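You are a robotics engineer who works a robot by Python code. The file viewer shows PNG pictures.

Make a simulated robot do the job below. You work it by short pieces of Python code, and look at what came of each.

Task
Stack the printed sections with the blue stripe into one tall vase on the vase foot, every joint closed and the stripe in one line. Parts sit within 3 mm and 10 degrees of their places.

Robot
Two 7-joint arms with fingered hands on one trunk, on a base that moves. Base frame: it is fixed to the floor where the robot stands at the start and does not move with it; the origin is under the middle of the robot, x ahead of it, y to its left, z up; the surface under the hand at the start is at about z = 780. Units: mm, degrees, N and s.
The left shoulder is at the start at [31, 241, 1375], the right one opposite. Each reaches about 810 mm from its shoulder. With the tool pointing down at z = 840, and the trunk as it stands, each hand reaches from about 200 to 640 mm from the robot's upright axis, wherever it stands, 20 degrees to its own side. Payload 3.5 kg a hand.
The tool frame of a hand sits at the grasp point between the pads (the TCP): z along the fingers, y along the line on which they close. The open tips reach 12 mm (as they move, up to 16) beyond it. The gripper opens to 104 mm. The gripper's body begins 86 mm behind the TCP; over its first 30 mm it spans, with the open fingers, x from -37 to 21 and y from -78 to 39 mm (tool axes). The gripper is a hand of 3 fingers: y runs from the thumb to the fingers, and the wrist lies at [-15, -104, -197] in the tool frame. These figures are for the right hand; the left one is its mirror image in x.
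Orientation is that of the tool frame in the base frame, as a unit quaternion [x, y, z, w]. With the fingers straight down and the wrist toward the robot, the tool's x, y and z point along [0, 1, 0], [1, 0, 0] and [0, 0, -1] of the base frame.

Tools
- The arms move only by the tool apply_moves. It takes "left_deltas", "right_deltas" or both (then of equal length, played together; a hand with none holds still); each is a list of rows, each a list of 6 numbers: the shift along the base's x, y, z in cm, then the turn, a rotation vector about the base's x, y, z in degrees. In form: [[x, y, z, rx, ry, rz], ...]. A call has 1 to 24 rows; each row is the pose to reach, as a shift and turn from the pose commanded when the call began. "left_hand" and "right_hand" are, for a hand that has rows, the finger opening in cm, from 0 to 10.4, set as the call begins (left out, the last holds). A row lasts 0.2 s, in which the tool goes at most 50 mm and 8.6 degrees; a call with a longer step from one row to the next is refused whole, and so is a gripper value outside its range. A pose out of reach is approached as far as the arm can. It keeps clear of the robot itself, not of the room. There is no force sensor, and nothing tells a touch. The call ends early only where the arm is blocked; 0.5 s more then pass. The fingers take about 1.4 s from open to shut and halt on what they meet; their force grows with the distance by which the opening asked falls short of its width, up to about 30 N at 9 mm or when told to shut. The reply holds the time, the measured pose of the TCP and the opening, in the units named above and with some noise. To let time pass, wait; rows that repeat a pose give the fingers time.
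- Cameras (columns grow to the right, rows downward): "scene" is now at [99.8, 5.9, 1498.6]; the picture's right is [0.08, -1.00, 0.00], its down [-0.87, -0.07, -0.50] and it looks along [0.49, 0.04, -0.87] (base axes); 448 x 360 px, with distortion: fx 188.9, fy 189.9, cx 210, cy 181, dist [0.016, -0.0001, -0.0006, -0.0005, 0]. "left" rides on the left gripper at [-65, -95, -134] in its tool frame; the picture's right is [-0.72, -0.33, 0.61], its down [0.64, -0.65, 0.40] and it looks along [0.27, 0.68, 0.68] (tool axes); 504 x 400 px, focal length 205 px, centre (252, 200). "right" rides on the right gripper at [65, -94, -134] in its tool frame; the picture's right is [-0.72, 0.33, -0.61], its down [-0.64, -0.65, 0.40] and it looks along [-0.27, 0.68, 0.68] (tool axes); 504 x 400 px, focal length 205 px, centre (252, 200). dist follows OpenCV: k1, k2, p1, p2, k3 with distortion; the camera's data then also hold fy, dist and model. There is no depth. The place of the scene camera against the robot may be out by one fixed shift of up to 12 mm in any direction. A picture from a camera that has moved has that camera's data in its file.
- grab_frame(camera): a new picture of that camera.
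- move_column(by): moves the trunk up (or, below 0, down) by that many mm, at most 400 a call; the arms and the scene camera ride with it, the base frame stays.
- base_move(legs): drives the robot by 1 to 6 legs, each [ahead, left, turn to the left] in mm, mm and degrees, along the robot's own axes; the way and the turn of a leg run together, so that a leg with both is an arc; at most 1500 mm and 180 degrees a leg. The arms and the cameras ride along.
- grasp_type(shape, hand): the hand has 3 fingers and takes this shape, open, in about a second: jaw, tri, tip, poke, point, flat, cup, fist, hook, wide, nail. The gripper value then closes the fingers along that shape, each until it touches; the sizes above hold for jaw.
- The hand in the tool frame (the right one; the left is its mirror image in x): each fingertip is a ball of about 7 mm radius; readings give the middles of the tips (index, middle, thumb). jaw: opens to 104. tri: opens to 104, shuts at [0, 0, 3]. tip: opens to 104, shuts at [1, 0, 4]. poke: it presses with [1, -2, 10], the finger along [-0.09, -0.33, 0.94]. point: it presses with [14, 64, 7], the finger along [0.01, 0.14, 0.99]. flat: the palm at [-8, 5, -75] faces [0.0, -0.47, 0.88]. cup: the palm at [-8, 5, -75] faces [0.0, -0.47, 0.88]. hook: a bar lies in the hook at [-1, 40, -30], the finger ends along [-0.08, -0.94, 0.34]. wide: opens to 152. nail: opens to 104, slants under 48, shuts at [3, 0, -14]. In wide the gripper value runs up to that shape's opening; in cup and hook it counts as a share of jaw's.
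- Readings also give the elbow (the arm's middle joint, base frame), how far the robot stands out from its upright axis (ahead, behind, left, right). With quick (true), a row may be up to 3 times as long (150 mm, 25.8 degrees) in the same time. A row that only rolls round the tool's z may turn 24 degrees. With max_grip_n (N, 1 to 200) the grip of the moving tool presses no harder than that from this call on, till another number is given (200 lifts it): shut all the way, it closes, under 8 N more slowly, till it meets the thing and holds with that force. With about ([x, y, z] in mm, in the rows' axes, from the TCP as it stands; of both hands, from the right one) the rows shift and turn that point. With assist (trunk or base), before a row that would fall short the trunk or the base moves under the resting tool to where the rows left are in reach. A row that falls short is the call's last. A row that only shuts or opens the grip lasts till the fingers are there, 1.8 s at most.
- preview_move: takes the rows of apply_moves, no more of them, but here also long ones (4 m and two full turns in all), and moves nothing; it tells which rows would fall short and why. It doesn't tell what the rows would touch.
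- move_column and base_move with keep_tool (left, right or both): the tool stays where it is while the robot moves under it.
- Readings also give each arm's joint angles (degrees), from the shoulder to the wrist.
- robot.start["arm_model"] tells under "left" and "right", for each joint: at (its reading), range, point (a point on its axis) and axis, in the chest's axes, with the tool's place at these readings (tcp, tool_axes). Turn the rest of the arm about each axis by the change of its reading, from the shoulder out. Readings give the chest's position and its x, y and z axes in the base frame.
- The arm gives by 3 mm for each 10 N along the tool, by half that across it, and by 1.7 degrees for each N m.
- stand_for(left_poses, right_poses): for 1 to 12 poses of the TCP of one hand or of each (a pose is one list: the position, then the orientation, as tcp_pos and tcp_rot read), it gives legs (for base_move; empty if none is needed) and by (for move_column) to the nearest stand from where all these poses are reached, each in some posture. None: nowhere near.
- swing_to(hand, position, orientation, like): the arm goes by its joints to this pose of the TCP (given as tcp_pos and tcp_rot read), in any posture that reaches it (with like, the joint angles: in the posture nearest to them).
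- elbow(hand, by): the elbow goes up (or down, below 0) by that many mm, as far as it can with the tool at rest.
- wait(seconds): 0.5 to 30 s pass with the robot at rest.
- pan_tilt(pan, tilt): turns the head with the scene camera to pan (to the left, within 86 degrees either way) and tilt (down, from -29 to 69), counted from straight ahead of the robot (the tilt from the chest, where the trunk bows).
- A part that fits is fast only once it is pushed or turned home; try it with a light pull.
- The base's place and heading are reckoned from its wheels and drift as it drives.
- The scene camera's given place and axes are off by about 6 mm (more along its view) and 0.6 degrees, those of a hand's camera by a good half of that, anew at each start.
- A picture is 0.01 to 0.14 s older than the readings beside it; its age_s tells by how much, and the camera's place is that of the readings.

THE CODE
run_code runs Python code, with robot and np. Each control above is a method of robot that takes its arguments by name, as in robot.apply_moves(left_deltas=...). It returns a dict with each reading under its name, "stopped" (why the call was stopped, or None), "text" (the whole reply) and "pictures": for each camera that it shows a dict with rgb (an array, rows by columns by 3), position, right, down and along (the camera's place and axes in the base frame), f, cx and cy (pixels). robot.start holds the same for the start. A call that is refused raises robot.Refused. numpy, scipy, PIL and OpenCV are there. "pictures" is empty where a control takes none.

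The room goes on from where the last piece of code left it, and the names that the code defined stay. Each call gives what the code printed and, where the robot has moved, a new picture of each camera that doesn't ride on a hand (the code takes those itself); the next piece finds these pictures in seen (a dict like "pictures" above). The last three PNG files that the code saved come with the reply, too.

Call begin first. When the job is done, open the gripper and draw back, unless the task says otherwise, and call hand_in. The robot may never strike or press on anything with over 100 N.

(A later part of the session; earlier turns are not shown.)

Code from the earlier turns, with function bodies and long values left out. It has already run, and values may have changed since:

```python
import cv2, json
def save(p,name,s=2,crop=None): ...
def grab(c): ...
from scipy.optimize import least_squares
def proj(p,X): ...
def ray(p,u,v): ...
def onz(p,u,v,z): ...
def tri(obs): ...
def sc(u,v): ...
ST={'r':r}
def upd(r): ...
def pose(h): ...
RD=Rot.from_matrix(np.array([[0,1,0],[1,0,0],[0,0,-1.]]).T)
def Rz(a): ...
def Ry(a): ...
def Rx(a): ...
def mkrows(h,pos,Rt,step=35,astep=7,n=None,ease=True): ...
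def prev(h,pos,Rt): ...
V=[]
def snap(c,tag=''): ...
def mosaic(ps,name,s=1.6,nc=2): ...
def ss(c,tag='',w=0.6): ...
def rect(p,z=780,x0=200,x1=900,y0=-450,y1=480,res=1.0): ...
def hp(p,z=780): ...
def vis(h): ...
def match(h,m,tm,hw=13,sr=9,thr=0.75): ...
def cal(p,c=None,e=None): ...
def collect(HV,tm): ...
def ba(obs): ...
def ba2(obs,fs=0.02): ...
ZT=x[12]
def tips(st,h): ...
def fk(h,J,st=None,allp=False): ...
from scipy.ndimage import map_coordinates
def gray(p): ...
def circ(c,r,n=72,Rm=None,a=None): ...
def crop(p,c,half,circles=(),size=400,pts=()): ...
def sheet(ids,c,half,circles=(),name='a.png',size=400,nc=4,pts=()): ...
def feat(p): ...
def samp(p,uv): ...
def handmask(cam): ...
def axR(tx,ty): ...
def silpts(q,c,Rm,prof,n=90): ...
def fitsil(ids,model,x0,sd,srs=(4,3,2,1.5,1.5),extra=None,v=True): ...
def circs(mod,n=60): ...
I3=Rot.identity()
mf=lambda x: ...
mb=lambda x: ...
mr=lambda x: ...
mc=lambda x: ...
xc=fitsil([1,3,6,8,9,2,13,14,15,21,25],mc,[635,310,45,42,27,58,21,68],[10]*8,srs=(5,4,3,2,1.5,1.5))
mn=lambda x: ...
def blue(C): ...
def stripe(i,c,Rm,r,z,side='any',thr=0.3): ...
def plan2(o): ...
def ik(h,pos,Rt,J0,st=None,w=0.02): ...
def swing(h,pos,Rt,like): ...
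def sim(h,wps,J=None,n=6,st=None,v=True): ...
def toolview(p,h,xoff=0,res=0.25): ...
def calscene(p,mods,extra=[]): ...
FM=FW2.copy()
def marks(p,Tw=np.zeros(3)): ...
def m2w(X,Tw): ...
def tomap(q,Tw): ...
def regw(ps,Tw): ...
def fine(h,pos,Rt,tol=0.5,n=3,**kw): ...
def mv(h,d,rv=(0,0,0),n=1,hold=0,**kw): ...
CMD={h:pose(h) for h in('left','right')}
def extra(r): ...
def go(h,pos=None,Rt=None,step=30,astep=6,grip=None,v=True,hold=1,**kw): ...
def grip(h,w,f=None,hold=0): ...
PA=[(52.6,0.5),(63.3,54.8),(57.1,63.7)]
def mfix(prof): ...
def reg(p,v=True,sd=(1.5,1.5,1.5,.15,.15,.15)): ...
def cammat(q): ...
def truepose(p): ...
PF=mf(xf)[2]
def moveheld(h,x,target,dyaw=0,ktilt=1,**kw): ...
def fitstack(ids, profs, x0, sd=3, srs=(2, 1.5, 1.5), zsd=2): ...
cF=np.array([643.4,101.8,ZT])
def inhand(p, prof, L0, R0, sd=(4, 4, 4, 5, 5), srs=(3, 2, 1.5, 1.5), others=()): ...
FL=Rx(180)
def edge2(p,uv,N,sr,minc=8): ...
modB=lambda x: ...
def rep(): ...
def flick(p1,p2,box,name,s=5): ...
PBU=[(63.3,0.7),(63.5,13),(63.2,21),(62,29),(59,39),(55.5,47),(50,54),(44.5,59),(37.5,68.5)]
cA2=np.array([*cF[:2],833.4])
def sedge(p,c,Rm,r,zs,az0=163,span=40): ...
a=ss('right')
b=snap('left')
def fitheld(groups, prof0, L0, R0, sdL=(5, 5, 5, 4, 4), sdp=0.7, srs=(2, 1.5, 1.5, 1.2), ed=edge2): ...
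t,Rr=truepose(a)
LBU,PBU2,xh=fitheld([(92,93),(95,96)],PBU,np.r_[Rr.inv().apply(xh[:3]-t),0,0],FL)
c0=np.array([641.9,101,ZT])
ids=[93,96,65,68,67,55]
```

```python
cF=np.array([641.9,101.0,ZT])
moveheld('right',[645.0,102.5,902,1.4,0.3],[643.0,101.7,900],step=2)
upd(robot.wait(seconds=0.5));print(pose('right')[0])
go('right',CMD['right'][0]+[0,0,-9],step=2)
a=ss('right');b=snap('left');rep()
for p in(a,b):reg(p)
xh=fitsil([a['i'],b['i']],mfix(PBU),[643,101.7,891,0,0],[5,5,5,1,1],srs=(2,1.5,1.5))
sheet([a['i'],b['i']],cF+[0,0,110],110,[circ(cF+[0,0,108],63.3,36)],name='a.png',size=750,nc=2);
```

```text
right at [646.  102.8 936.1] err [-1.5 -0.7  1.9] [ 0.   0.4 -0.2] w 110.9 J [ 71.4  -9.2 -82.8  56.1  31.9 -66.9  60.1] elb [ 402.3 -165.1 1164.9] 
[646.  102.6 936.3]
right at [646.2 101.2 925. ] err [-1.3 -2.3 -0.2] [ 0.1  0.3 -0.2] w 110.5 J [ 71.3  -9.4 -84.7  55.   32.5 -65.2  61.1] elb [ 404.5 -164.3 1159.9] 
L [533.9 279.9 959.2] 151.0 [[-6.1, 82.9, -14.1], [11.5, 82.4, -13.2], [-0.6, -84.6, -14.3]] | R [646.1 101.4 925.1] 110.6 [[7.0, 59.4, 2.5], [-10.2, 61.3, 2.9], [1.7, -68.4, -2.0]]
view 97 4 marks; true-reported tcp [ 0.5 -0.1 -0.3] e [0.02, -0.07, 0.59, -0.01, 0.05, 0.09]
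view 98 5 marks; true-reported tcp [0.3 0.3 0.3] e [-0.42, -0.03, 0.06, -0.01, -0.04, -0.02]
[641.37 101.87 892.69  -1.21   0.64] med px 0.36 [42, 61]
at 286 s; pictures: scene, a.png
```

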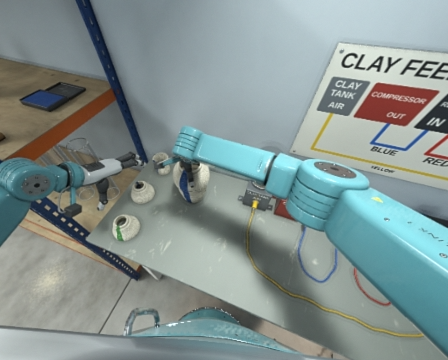

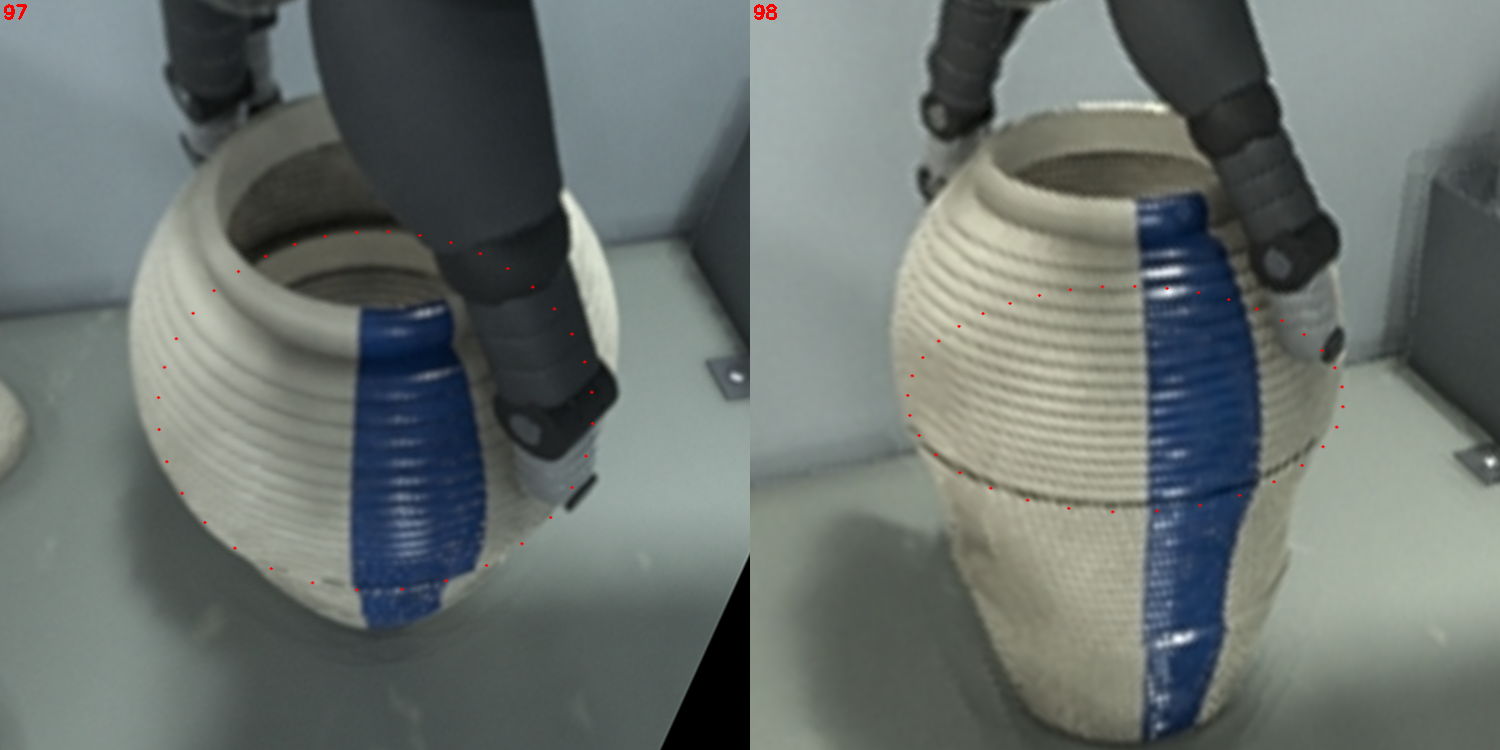

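```python
go('right',CMD['right'][0]+[-1.0,-1.2,-1.5],step=1)
go('right',CMD['right'][0]+[0,0,-2.5],step=1)
a=ss('right');b=snap('left');rep()
for p in(a,b):reg(p)
sheet([a['i'],b['i']],cF+[0,0,90],110,[circ(cF+[0,0,108],63.3,36),circ(cF+[0,0,51.5],52.5,36),circ(cF+[0,0,176.5],37.5,36)],name='a.png',size=790,nc=2);
```

```text
right at [646.3 100.  924.7] err [-0.2 -2.3  1. ] [ 0.   0.2 -0.3] w 110.6 J [ 71.1  -9.  -84.8  55.6  32.3 -65.3  61.4] elb [ 403.1 -166.  1159.7] 
right at [644.7 101.2 923. ] err [-1.8 -1.1  1.8] [ 0.2  0.6 -0.2] w 110.4 J [ 71.   -9.1 -84.7  55.4  32.4 -65.2  61.2] elb [ 401.4 -165.3 1159.6] 
L [533.7 279.9 959.2] 151.0 [[-6.1, 82.9, -14.1], [11.5, 82.4, -13.2], [-0.6, -84.6, -14.3]] | R [644.6 101.  922.9] 110.4 [[7.0, 59.4, 2.5], [-10.2, 61.3, 2.9], [0.3, -68.0, -2.1]]
view 99 3 marks; true-reported tcp [ 1.2 -0.3  0.2] e [0.81, -0.25, 0.73, 0.08, 0.02, -0.01]
view 100 6 marks; true-reported tcp [ 0.6 -0.1  0.1] e [-0.36, -0.2, 0.51, -0.0, 0.01, 0.01]
at 289 s; pictures: scene, a.png
```

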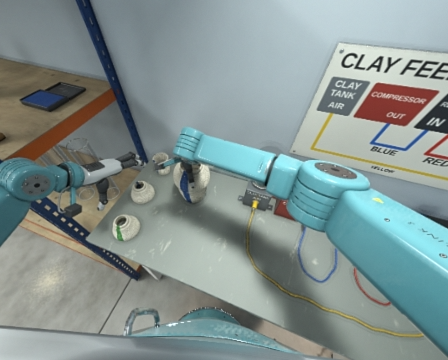

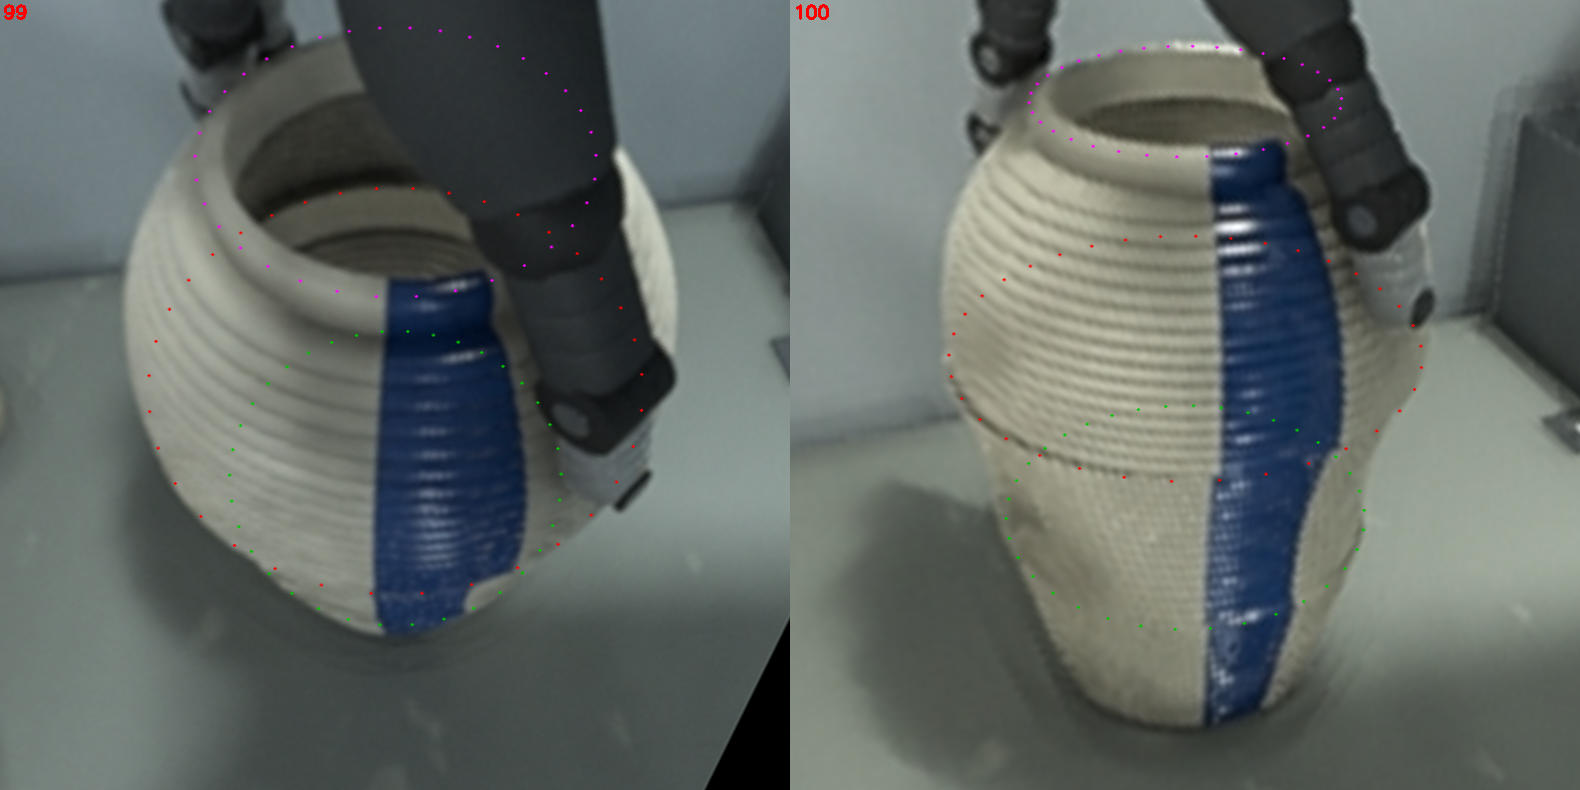

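```python
grip('right',0,6,hold=2)
grip('right',124);grip('right',135);grip('right',152)
go('right',CMD['right'][0]+[0,0,65],step=10)
a=ss('right');b=snap('left')
go('right',[540,-30,1010],Rz(40)*Ry(-15)*RD);c=ss('right')
for p in(a,b,c):reg(p)
sheet([a['i'],b['i'],c['i']],cF+[0,0,100],115,[circ(cF+[0,0,108],63.3,24),circ(cF+[0,0,176.5],37.5,24)],name='a.png',size=600,nc=3);
xs=fitstack([a['i'],b['i'],c['i']],[PF,PA,PBU],[cF,cA2,cF+[0,0,108]])
```

```text
right w 111.1 [[5.8, 60.4, 1.7], [-9.4, 61.9, 2.7], [0.3, -68.0, -2.1]] [644.5 101.  922.6] 
right w 124.2 [[5.8, 68.3, -2.4], [-10.6, 70.6, -1.9], [1.2, -69.7, -4.0]] [644.3  99.6 921.6] 
right w 134.9 [[5.8, 74.0, -7.6], [-11.3, 73.8, -6.2], [-0.1, -75.8, -7.5]] [644.6  99.6 921.7] 
right w 149.9 [[5.8, 83.2, -13.5], [-11.2, 82.7, -12.9], [0.4, -83.2, -14.9]] [644.5  99.6 921.7] 
right at [646.4 100.8 986.4] err [-0.1 -1.5  0.2] [ 0.3  0.  -0.2] w 150.0 J [ 78.1  -6.6 -83.8  63.1  38.1 -72.1  61.8] elb [ 417.1 -178.7 1194.8] 
right at [ 537.6  -32.7 1012.2] err [-2.4 -2.7  2.2] [-0.2  0.3 -0.2] w 150.0 J [ 74.1  39.9 -87.3 122.5  30.4 -54.2  56.3] elb [ 367.2 -412.6 1186.7] 
view 101 2 marks; true-reported tcp [ 0.   0.9 -0.3] e [-0.65, -0.58, 0.11, -0.01, -0.0, 0.1]
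view 102 5 marks; true-reported tcp [ 0.2  0.3 -0.1] e [-0.19, 0.31, 0.21, -0.0, -0.02, -0.07]
view 103 9 marks; true-reported tcp [1.3 1.8 0. ] e [-0.07, -1.24, 1.55, 0.08, 0.02, 0.03]
0 [641.1 101.2 780.6] +- [0.2 0.2 0.1] 66
1 [643.3 102.  832.6] +- [0.4 0.1 0.9] 20
2 [641.  100.3 889.4] +- [0.2 0.1 0.1] 212
at 299 s; pictures: scene, a.png
```

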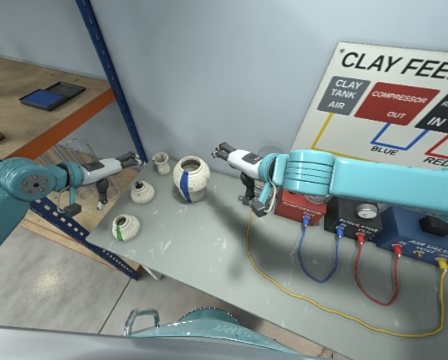

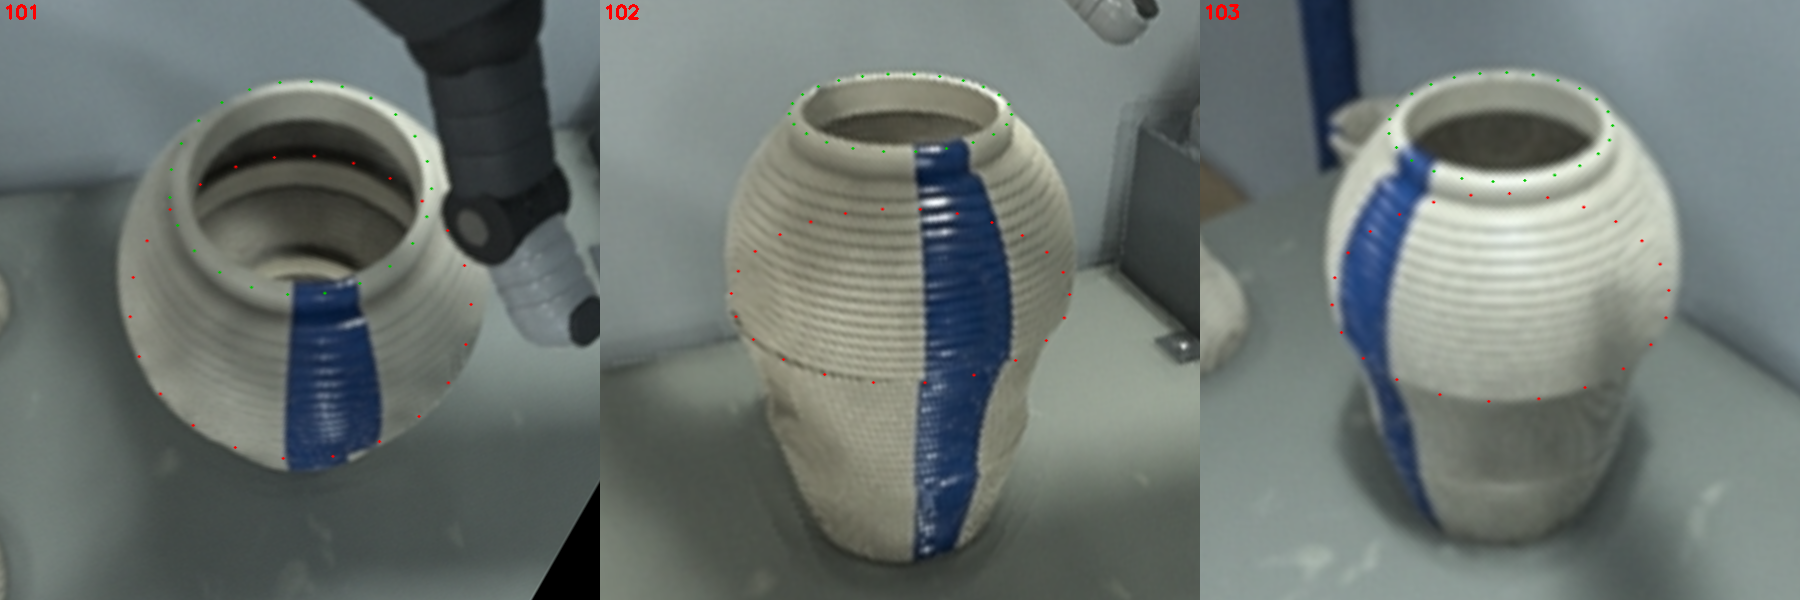

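```python
upd(robot.grasp_type(shape='jaw',hand='left'));upd(robot.grasp_type(shape='jaw',hand='right'))
upd(robot.elbow(hand='right',by=-110))
sim('left',[([520,215,900],Rz(-25)*Ry(-10)*RD)]);sim('right',[([545,-35,880],Rz(45)*Ry(-10)*RD)])
go('left',[520,215,930],Rz(-25)*Ry(-10)*RD,grip=80,max_grip_n=200)
go('left',[520,215,885],Rz(-25)*Ry(-10)*RD)
go('right',[545,-35,885],Rz(45)*Ry(-10)*RD,grip=80,max_grip_n=200)
b=ss('left');c=snap('right')
for p in(b,c):reg(p)
def midline(p,zs,rad,c0=cF,half=130,size=780,sr=7):
    im,vq=crop(p,c0+[0,0,np.mean(zs)],half,(),size);f=cv2.GaussianBlur(im.astype(np.float32),(0,0),1.2);out=[]
    for z in zs:
        cen=c0+[0,0,z];u0,v0=proj(vq,cen)[0];k=(proj(vq,cen+vq['right'])[0,0]-u0);r=rad(z);e=[]
        for sg in(-1,1):
            us=u0+sg*k*np.arange(r-sr,r+sr,0.1)
            I=np.stack([map_coordinates(f[...,ch],[np.full(len(us),v0),us],order=1) for ch in range(3)],1)
            g=np.linalg.norm(I[12:]-I[:-12],axis=1);w=np.clip(g-0.7*g.max(),0,None)*(np.abs(np.arange(len(g))-g.argmax())<15)
            e.append((us[6:-6]*w).sum()/w.sum() if g.max()>6 else np.nan)
        out.append((z,((e[0]+e[1])/2-u0)/k,(e[1]-e[0])/2/k))
        for u in e:
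            if np.isfinite(u):cv2.circle(im,(int(u),int(v0)),2,(255,0,0),-1)
    az=np.degrees(np.arctan2(vq['right'][1],vq['right'][0]))%360
    return np.array(out),az,im
RZ=[0,52,64,107,121,129,137,147,155,162,167,168,177];RR=[39,52.5,53,63.3,63.5,63.2,62,59,55.5,50,44.5,39,38]
rad=lambda z:np.interp(z,RZ,RR)+1.5
ims=[]
for p in(b,c,V[102],V[103]):
    o,az,im=midline(p,np.arange(5,165,10),rad);ims.append(im);print('view',p['i'],'right is az %.0f'%az);print(o[:,1]);print(o[:,2])
print(o[:,0])
mosaic(ims[:2],'a.png',1)
```

```text
left [520. 215. 900.] err 0.0 minj6 59 [  2.8  32.4 -12.9 120.7  30.8 -60.6   2.5] elb [ 152.6  398.  1015.2] wr [ 402.1  286.7 1076.1]
right [545. -35. 880.] err 0.0 minj6 49 [ 38.3  30.2 -60.6 103.4  31.  -49.   17.7] elb [ 295.1 -369.6 1054.7] wr [ 458.7 -142.6 1056.1]
left at [520.5 213.5 929.8] err [ 0.5 -1.5 -0.2] [ 0.2 -0.4 -0.2] w 79.1 J [  5.2  35.  -12.9 124.6  32.4 -64.7   5.7] elb [ 162.7  408.5 1023.2] 
left at [520.8 213.2 884.5] err [ 0.8 -1.8 -0.5] [ 0.  -0.3 -0.4] w 79.1 J [  2.4  33.3 -14.9 118.4  30.2 -56.7   2.7] elb [ 151.9  400.1 1014.7] 
right at [543.9 -35.9 886. ] err [-1.1 -0.9  1. ] [-0.3 -0.2 -0.2] w 81.1 J [ 38.2  30.1 -59.8 104.6  30.7 -50.4  17.7] elb [ 294.2 -373.3 1054. ] 
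view 104 7 marks; true-reported tcp [-3.1  1.5  4. ] e [-1.95, 0.07, -4.94, 0.05, 0.02, 0.11]
view 105 8 marks; true-reported tcp [0.6 0.  0.3] e [0.8, -0.52, 0.31, -0.11, -0.07, 0.01]
view 104 right is az 248
[ 0.5  0.6 -0.9 -1.3 -1.   2.8 -0.1 -0.9 -1.2 -2.3  0.1  0.3 -1.6  1.3
  1.2  1.3]
[44.5 47.2 48.4 50.2 54.  50.8 54.4 57.3 59.8 59.7 67.8 67.9 69.5 64.7
 61.8 57. ]
view 105 right is az 307
[ 4.4  4.6  4.7  nan  1.8 -0.3  1.5 -0.9 -2.3 -2.4  nan -1.8 -0.7 -0.7
  1.7  1. ]
[40.3 42.9 45.4  nan 52.7 51.3 54.2 53.9 55.7 58.1  nan 60.5 60.4 58.2
 56.7 54.8]
view 102 right is az 233
[-0.1 -4.  -0.9 -0.7 -1.1 -4.1 -1.1 -2.2 -0.1  0.5 -0.1  0.4 -0.4  0.
  1.9  1.8]
[44.9 43.4 49.5 52.6 54.4 55.7 53.8 57.7 58.9 63.8 65.4 65.9 64.  62.6
 57.8 52.7]
view 103 right is az 303
[ 5.1  5.7  1.4  1.3 -0.1  0.5  0.2  1.   1.4  2.6  3.1  3.5  1.   0.9
  0.9  0.9]
[41.6 43.9 50.2 51.4 50.6 52.4 54.8 58.7 63.  64.4 64.3 63.2 64.6 62.8
 60.  55.5]
[  5.  15.  25.  35.  45.  55.  65.  75.  85.  95. 105. 115. 125. 135.
 145. 155.]
at 307 s; pictures: scene, a.png
```

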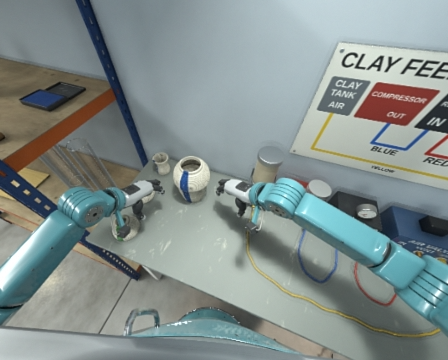

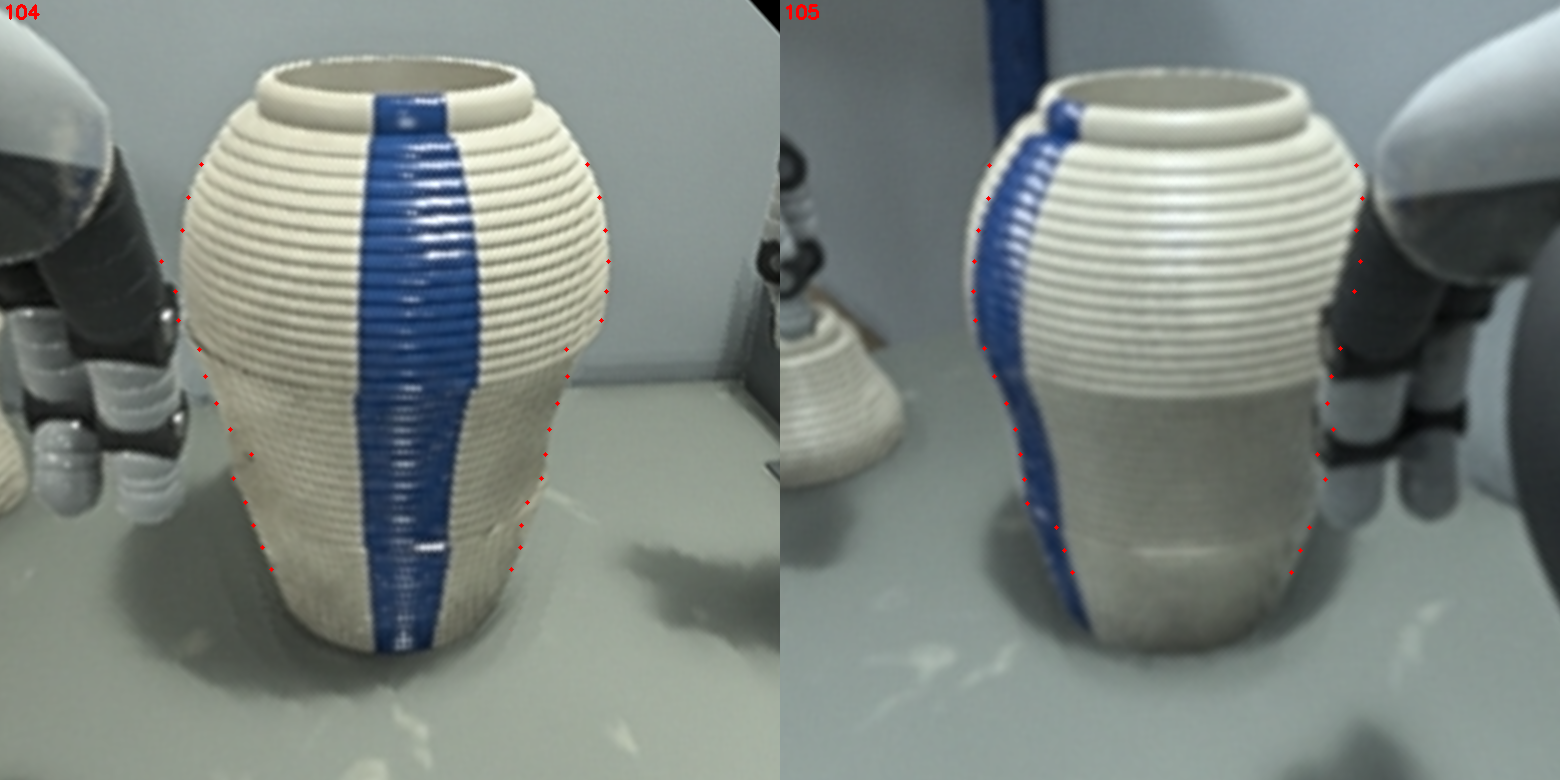

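```python
k,uv=marks(V[104]);print(k,proj(cal(V[104]),np.c_[FM[k],np.full(len(k),ZT)])-uv,proj(cal(V[104],None,np.zeros(6)),np.c_[FM[k],np.full(len(k),ZT)])-uv)
cC=np.array([xc[0],xc[1],ZT])
for y0 in(-30,-45):
    print(y0)
    sim('left',[([560,260,930],Rz(-25)*RD),([627,303,880],Rz(y0)*RD),([627,303,797],Rz(y0)*RD),([615,285,900],Rz(y0)*RD),([540,200,1010],Rz(20)*RD),([642,101,1010],Rz(y0+120)*RD),([642,101,964],Rz(y0+120)*RD)])
```

```text
[ 2  4  7 14 16 18 19] [[-0.1 -0.1]
 [ 0.6  0.3]
 [-1.1  0.8]
 [-0.2 -1.8]
 [ 1.1 -0.1]
 [-0.3  0.1]
 [ 0.2 -0.6]] [[-0.2  0.2]
 [ 4.3  3.5]
 [-0.3  0.3]
 [-0.3 -0.2]
 [-0.1  0.1]
 [-0.3  0.1]
 [-0.3 -0.1]]
-30
left [560. 260. 930.] err 0.0 minj6 60 [ 19.8  37.5 -15.2 110.7  42.4 -74.4   1.1] elb [ 223.4  418.  1045.3] wr [ 471.7  317.9 1127.2]
left [627. 303. 880.] err 0.0 minj6 64 [ 30.1  34.2 -17.9  82.7  51.3 -64.2 -21.3] elb [ 267.   402.3 1055.4] wr [ 544.1  368.4 1077.2]
left [627. 303. 797.] err 0.0 minj6 53 [ 28.9  29.  -19.7  67.8  52.3 -52.6 -31.7] elb [ 268.   377.8 1039.8] wr [544.1 368.4 994.2]
left [615. 285. 900.] err 0.0 minj6 55 [ 28.7  34.7 -17.7  90.2  49.2 -67.8 -15.7] elb [ 260.9  404.6 1053.5] wr [ 532.1  350.4 1097.2]
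left [ 540.  200. 1010.] err 0.0 minj6 72 [  29.6   16.6  -24.5  125.4   -0.1 -114.5   43.2] elb [ 280.2  314.9 1019.5] wr [ 436.7  178.4 1207.2]
left [ 642.  101. 1010.] err 13.9 minj6 115 [  68.8  -23.   -12.2   34.1  -34.9 -115.   104.5] elb [ 392.3  116.4 1179.1] wr [ 643.    -6.1 1202.1]
left [642. 101. 964.] err 11.2 minj6 113 [  60.   -22.9  -12.1   41.6  -38.8 -113.2  104.5] elb [ 375.1  116.9 1140.4] wr [ 627.    -3.5 1161.2]
-45
left [560. 260. 930.] err 0.0 minj6 60 [ 19.8  37.5 -15.2 110.7  42.4 -74.4   1.1] elb [ 223.4  418.  1045.3] wr [ 471.7  317.9 1127.2]
left [627. 303. 880.] err 0.0 minj6 68 [ 34.8  34.2 -19.1  74.6  62.7 -68.  -41.7] elb [ 284.4  401.7 1066.8] wr [ 563.8  387.6 1077.2]
left [627. 303. 797.] err 0.0 minj6 58 [ 34.3  28.3 -20.1  58.4  63.8 -58.3 -54.7] elb [ 290.2  374.4 1052.1] wr [563.8 387.6 994.2]
left [615. 285. 900.] err 0.0 minj6 60 [ 32.9  35.2 -18.9  82.9  60.9 -70.4 -35.2] elb [ 276.2  406.2 1064.4] wr [ 551.9  369.6 1097.2]
left [ 540.  200. 1010.] err 0.0 minj6 72 [  29.4   16.   -24.   125.4   -0.7 -114.5   42.5] elb [ 279.3  312.2 1018.2] wr [ 436.7  178.5 1207.2]
left [ 642.  101. 1010.] err 0.3 minj6 115 [  54.3  -23.   -13.4   61.3  -45.2 -115.    81.6] elb [ 360.1  115.9 1116.9] wr [ 600.5    4.1 1207.1]
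left [642. 101. 964.] err 0.0 minj6 110 [  51.1  -22.3  -13.9   57.5  -43.9 -109.7   86.3] elb [ 351.9  119.  1103.2] wr [ 600.5    4.  1161.2]
at 307 s; pictures: none, as the robot has not moved
```

```python
def reg(p,v=True,sd=(1.5,1.5,1.5,.15,.15,.15)):
    p['e']=np.zeros(6);sd=np.array(sd)*(3 if p['cam']=='scene' else 1)
    for it in range(2):
        k,uv=marks(p)
        if len(k)==0:break
        W=np.c_[FM[k],np.full(len(k),ZT)]
        r0=proj(cal(p),W)-uv;ok=np.linalg.norm(r0-np.median(r0,0),axis=1)<1.6;k,uv,W=k[ok],uv[ok],W[ok]
        if len(k)==0:break
        s_=least_squares(lambda e:np.r_[((proj(cal(p,None,e),W)-uv)/0.2).ravel(),e/sd],p['e'],loss='soft_l1');p['e']=s_.x
    if p['cam']!='scene':
        t,Rr=truepose(p);d=t-p['st'][p['cam']+'_tcp_pos']
        if v:print('view',p['i'],len(k),'marks; true-reported tcp',d)
        return d
reg(V[104])
RC=Rz(-30)*RD
pC=cC+RC.apply([-1.3,0,0])+[0,0,16.5]
go('left',[540,250,930],RC,grip=104)
go('left',pC+[0,0,110],RC,step=20);a=ss('left');reg(a)
go('left',pC+[0,0,62],RC,step=12);b=ss('left');reg(b);c=snap('right');reg(c)
PC=[(44.3,0.5),(45,10),(42,20),(28.5,50.6),(20.3,61.5)]
xc2=fitsil([a['i'],b['i']],mfix(PC),[*cC,0,0],[5,5,.3,.1,.1],srs=(2,1.5,1.5))
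i1=crop(b,cC+[0,0,35],90,circs(mfix(PC)(xc2))[::4],750)[0];i2=crop(b,cF+[0,0,95],120,[],750)[0]
mosaic([i1,i2],'a.png',1);print(ST['r']['left_fingertips'])
```

```text
view 104 6 marks; true-reported tcp [ 0.3  0.2 -0.2]
left at [539.5 247.9 929.7] err [-0.5 -2.1 -0.3] [-0.1 -0.2 -0.4] w 98.3 J [ 17.3  39.3 -15.5 114.1  45.5 -73.3  -1.7] elb [ 213.9  423.5 1046.1] 
left at [627.2 300.6 906.2] err [ 0.7 -1.5 -0.9] [-0.2 -0.3 -0.4] w 98.3 J [ 31.5  35.9 -18.1  86.1  52.6 -67.1 -18.9] elb [ 270.2  409.7 1063. ] 
view 106 6 marks; true-reported tcp [ 0.  -0.2 -0.4]
left at [627.7 301.2 859.8] err [ 1.2 -0.9  0.7] [-0.2 -0.3 -0.4] w 98.3 J [ 29.6  33.4 -19.3  79.5  52.1 -60.6 -23.6] elb [ 262.5  399.  1050.6] 
view 107 5 marks; true-reported tcp [-0.6  0.4 -0.4]
view 108 9 marks; true-reported tcp [ 0.4 -0.1  0.4]
[626.11 302.84 781.96   0.84   0.01] med px 0.18 [79, 71]
[[-6.1, 57.9, 3.0], [11.2, 59.6, 3.8], [-0.6, -60.0, 1.7]]
at 313 s; pictures: scene, a.png
```

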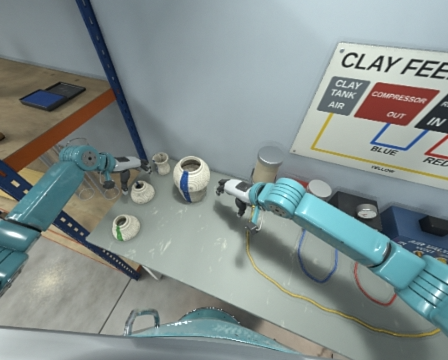

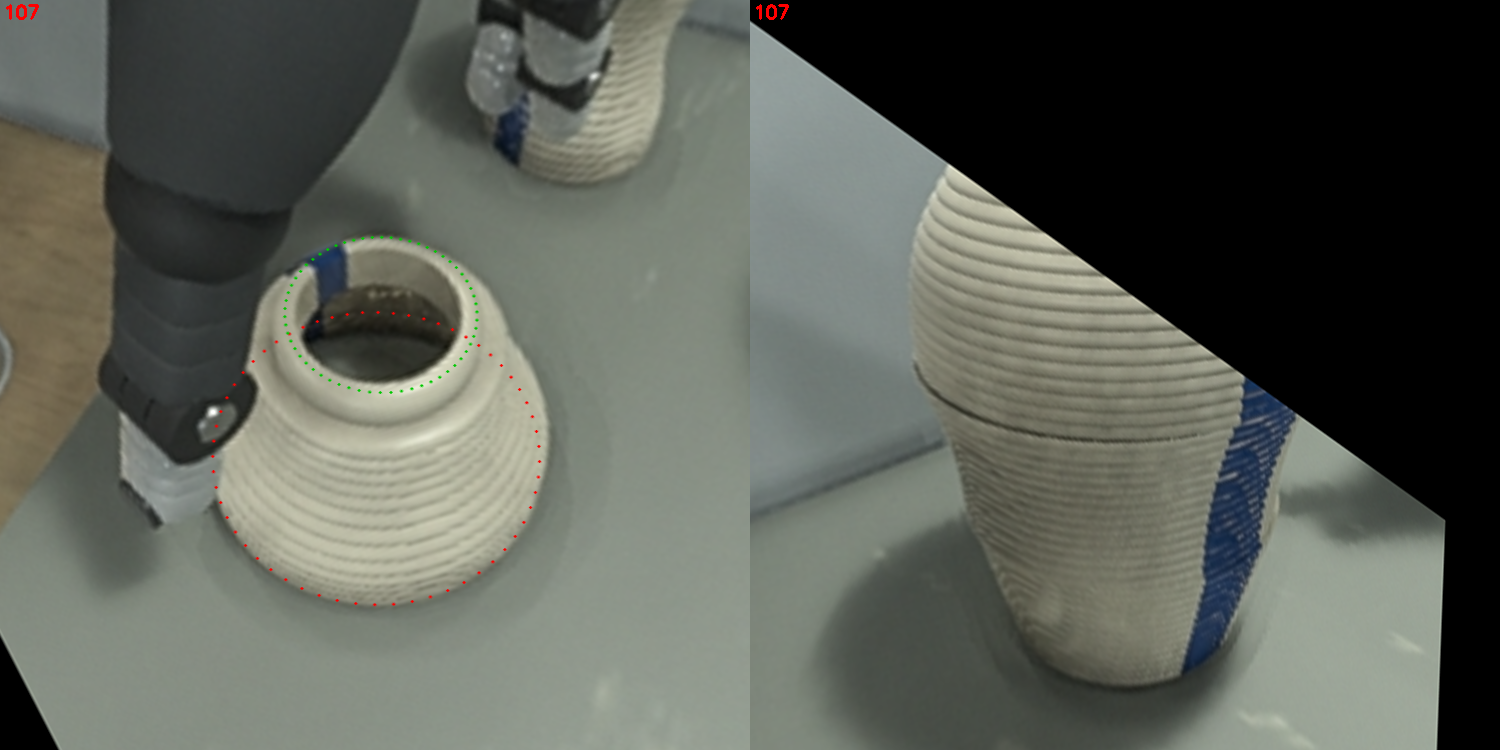

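```python
pC=np.array([626.8,303.0,ZT])+RC.apply([-1.3,0,0])+[0,0.5,17]
go('left',pC+[0,0,18],RC,step=8);go('left',pC,RC,step=4)
a=ss('left');reg(a)
xc3=fitsil([a['i']],mfix(PC),[*cC,0,0],[5,5,.1,.1,.1],srs=(2,1.5,1.5))
if np.linalg.norm(xc3[:2]-cC[:2])<3.5:
    grip('left',0,12,hold=3);upd(robot.wait(seconds=0.6));rep()
    if 75<ST['r']['left_gripper_width']<92:go('left',pC+[0,0,15],RC,step=3)
b=ss('left');rep()
mosaic([crop(a,cC+[0,0,35],90,circs(mfix(PC)(xc2))[::4],750)[0],crop(b,cC+[0,0,50],90,circs(mfix(PC)(xc2+[0,0,15,0,0]))[::4],750)[0]],'a.png',1)
```

```text
left at [626.6 301.4 814.5] err [ 0.5 -1.  -1.1] [-0.1 -0.2 -0.4] w 98.3 J [ 28.6  30.8 -20.2  72.   52.7 -54.4 -29. ] elb [ 265.1  385.  1043.5] 
left at [626.8 299.6 797.6] err [ 0.6 -2.8 -0. ] [-0.3 -0.3 -0.4] w 98.3 J [ 28.8  29.5 -20.6  68.   53.3 -51.8 -31.7] elb [ 264.8  380.3 1040.1] 
view 109 5 marks; true-reported tcp [-1.4  1.4 -0.4]
[626.65 302.47 780.6    0.01   0.01] med px 0.12 [31]
left w 80.2 [[-6.2, 46.8, 4.3], [11.6, 48.8, 4.1], [0.4, -47.2, 2.5]] [626.  299.8 796.8] 
L [626.1 299.8 796.8] 80.2 [[-6.2, 46.8, 4.3], [11.6, 48.8, 4.1], [0.4, -47.2, 2.5]] | R [543.6 -35.9 886.5] 81.1 [[5.9, 47.0, 3.7], [-11.3, 46.5, 3.4], [0.3, -46.4, 3.0]]
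left at [627.2 301.3 812.5] err [ 1.1 -1.1 -0.1] [-0.3 -0.2 -0.4] w 80.8 J [ 28.8  30.6 -20.3  71.2  52.8 -54.  -29.5] elb [ 267.3  384.4 1043.4] 
L [627.3 301.3 812.6] 81.1 [[-6.2, 46.8, 4.3], [12.0, 47.2, 4.1], [-1.4, -48.4, 3.4]] | R [543.8 -35.9 886.4] 81.1 [[5.9, 47.0, 3.7], [-11.3, 46.5, 3.4], [0.3, -46.4, 3.0]]
at 322 s; pictures: scene, a.png
```

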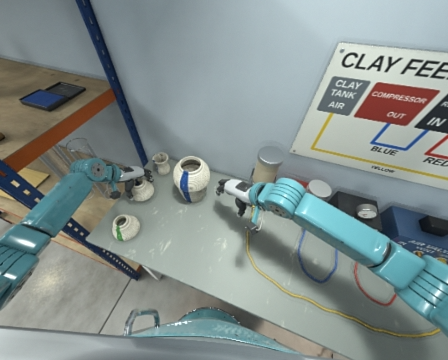

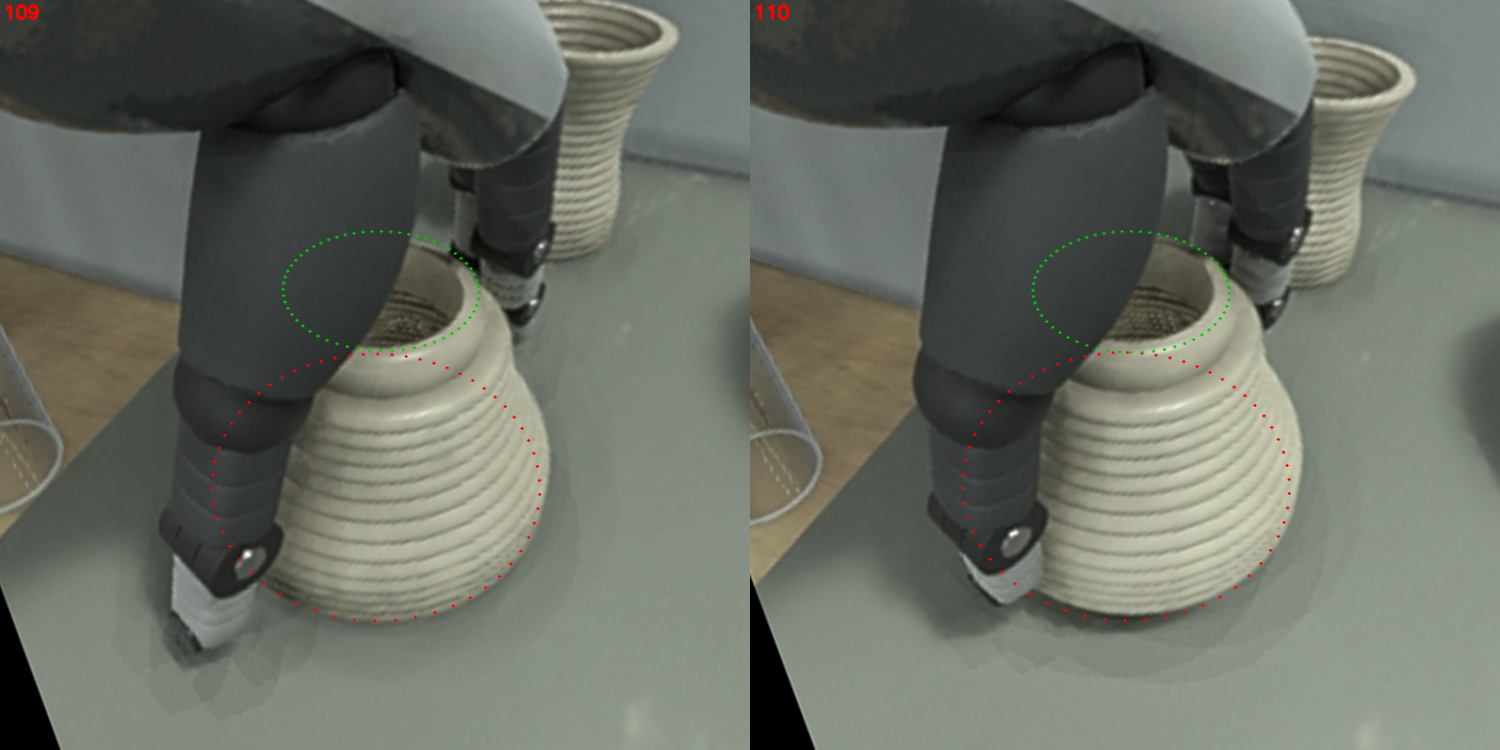

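```python
go('right',[500,-170,960],Rz(50)*RD)
RC2=Rz(45)*RD;pI=np.array([490,130,pC[2]])
sim('left',[([615,290,890],RC),([520,200,890],Rz(10)*RD),(pI+[0,0,50],RC2),(pI,RC2)])
go('left',[618,292,890],RC,step=15)
go('left',[520,200,890],Rz(10)*RD,step=20,astep=5)
go('left',pI+[0,0,25],RC2,step=15,astep=5)
a=ss('left');c=snap('right');reg(a);reg(c);rep()
xh=fitsil([a['i'],c['i']],mfix(PC),[*pI[:2],ZT+25,0,0],[5,5,5,3,3],srs=(3,2,1.5,1.5))
sheet([a['i'],c['i']],xh[:3]+[0,0,30],90,circs(mfix(PC)(xh))[::4],name='a.png',size=700,nc=2);
```

```text
right at [ 501.  -171.3  959.5] err [ 1.  -1.3 -0.5] [-0.  -0.1 -0.1] w 81.1 J [ 44.5  55.2 -54.2 121.3  59.3 -59.7   6.7] elb [ 269.8 -474.1 1138.9] 
left [615. 290. 890.] err 0.0 minj6 56 [ 28.4  35.4 -18.6  88.5  50.2 -65.6 -16.6] elb [ 259.   407.3 1054.4] wr [ 532.1  355.4 1087.2]
left [520. 200. 890.] err 0.0 minj6 67 [  9.6  17.4 -21.4 119.9  -2.7 -87.2  35.4] elb [184.7 320.2 985.6] wr [ 414.5  196.7 1087.2]
left [490.  130.  847.6] err 0.0 minj6 89 [  7.7  -3.4 -31.3 105.8 -37.5 -98.2  66.8] elb [173.7 207.2 974.8] wr [ 405.5   66.8 1044.8]
left [490.  130.  797.6] err 0.0 minj6 90 [  6.4  -2.7 -31.1  97.3 -37.1 -90.   72.7] elb [166.7 211.4 973.5] wr [405.5  66.7 994.8]
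left at [617.7 291.9 890.3] err [-0.3 -0.1  0.3] [-0.2 -0.3 -0.4] w 81.2 J [ 29.   35.3 -18.8  87.2  51.1 -65.  -17.9] elb [ 262.3  406.8 1057.6] 
left at [522.1 197.7 891. ] err [ 2.1 -2.3  1. ] [-0.3 -0.2 -0.3] w 81.2 J [ 10.2  17.9 -22.1 119.2  -2.1 -86.6  36.1] elb [187.8 324.5 988.2] 
left at [489.8 127.7 822. ] err [-0.2 -2.3 -0.6] [ 0.2 -0.3 -0.4] w 79.6 J [ 11.3   3.4 -38.7 101.4 -30.5 -98.3  77. ] elb [191.2 241.2 977.3] 
view 111 5 marks; true-reported tcp [ 0.8 -1.6  0.6]
view 112 10 marks; true-reported tcp [1.6 0.4 0.4]
L [489.5 127.7 821.8] 79.7 [[-6.2, 46.4, 3.8], [11.4, 48.0, 3.2], [-0.3, -47.9, 2.8]] | R [ 501.  -171.3  959.2] 81.1 [[5.9, 47.0, 3.7], [-11.3, 46.5, 3.4], [0.3, -46.4, 3.0]]
[490.05 127.99 804.62   0.26   0.4 ] med px 0.16 [35, 63]
at 331 s; pictures: scene, a.png
```

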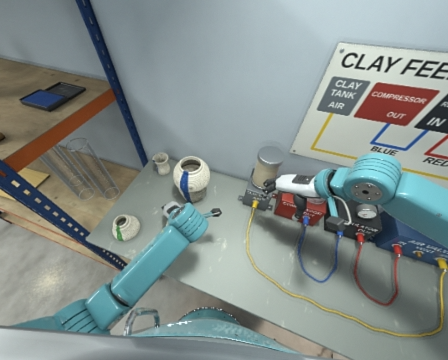

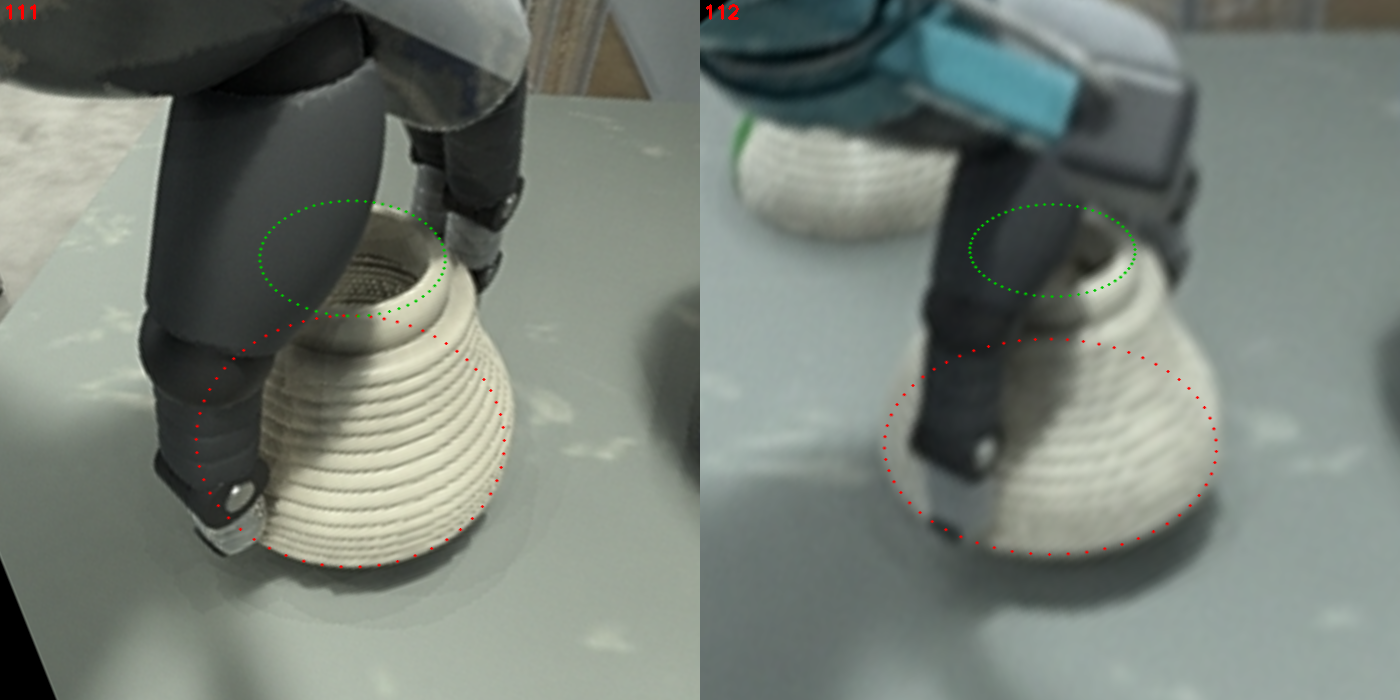

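```python
go('left',CMD['left'][0]+[0,0,-18],step=5);go('left',CMD['left'][0]+[0,0,-6],step=2)
grip('left',104)
go('left',CMD['left'][0]+[0,0,110],step=15)
go('left',[520,200,920],Rz(-25)*RD)
ps=[]
sim('left',[([600,250,900],Rz(-65)*RD),([640,235,880],Rz(-90)*RD)])
go('left',[600,250,900],Rz(-65)*RD);ps.append(ss('left'))
go('left',[645,240,885],Rz(-88)*RD);ps.append(ss('left'))
for p in ps:
    reg(p);d=cal(p)['position']-cF;print(np.degrees(np.arctan2(d[1],d[0])),d)
mosaic([crop(p,cF+[0,0,95],110,[],790)[0] for p in ps],'a.png',1)
```

```text
left at [490.7 128.2 804.7] err [ 0.7 -1.8  0.1] [ 0.2 -0.2 -0.5] w 79.7 J [ 10.8   3.4 -38.6  98.3 -30.6 -95.1  78.7] elb [189.9 242.  977.7] 
left at [490.8 129.1 798.9] err [ 0.8 -0.9  0.3] [ 0.2 -0.4 -0.5] w 79.7 J [ 10.6   3.4 -38.6  97.2 -30.7 -94.1  79.3] elb [187.4 240.2 975.4] 
left w 99.5 [[-5.7, 57.5, 2.7], [10.6, 58.0, 3.4], [-0.4, -59.6, 1.2]] [491.3 128.  799. ] 
left at [489.3 128.6 907.9] err [-0.7 -1.4 -0.7] [ 0.1 -0.3 -0.4] w 97.3 J [  16.5    2.1  -38.4  113.9  -30.6 -113.3   68.1] elb [215.8 233.5 980.9] 
left at [520.8 199.4 918.3] err [ 0.8 -0.6 -1.7] [ 0.1 -0.4 -0.1] w 97.3 J [ 17.5  37.7 -25.5 120.3  33.1 -74.   14.5] elb [ 212.   413.8 1038.7] 
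left [600. 250. 900.] err 0.0 minj6 67 [ 38.9  36.1 -28.4  79.   73.  -73.7 -51.6] elb [ 295.7  406.6 1079.8] wr [ 569.6  351.1 1097.2]
left [640. 235. 880.] err 0.0 minj6 76 [ 58.9  21.2 -35.   38.   77.1 -84.1 -91.1] elb [ 379.3  333.7 1125. ] wr [ 655.1  339.5 1077.2]
left at [601.6 247.6 899. ] err [ 1.6 -2.4 -1. ] [-0.1  0.1 -0.3] w 97.3 J [ 40.1  37.1 -31.2  78.6  74.8 -72.2 -51.5] elb [ 297.3  409.  1086.8] 
left at [645.7 239.4 884.8] err [ 0.7 -0.6 -0.2] [-0.   0.3 -0.4] w 97.3 J [ 60.8  21.4 -37.1  35.   79.2 -83.2 -91.2] elb [ 383.6  335.1 1132.2] 
view 113 7 marks; true-reported tcp [-0.4  1.1  0.2]
124.01963635610218 [-135.5  200.7  248.4]
view 114 8 marks; true-reported tcp [1.5 0.7 0.9]
105.19127651962836 [-61.5 226.5 233. ]
at 347 s; pictures: scene, a.png
```

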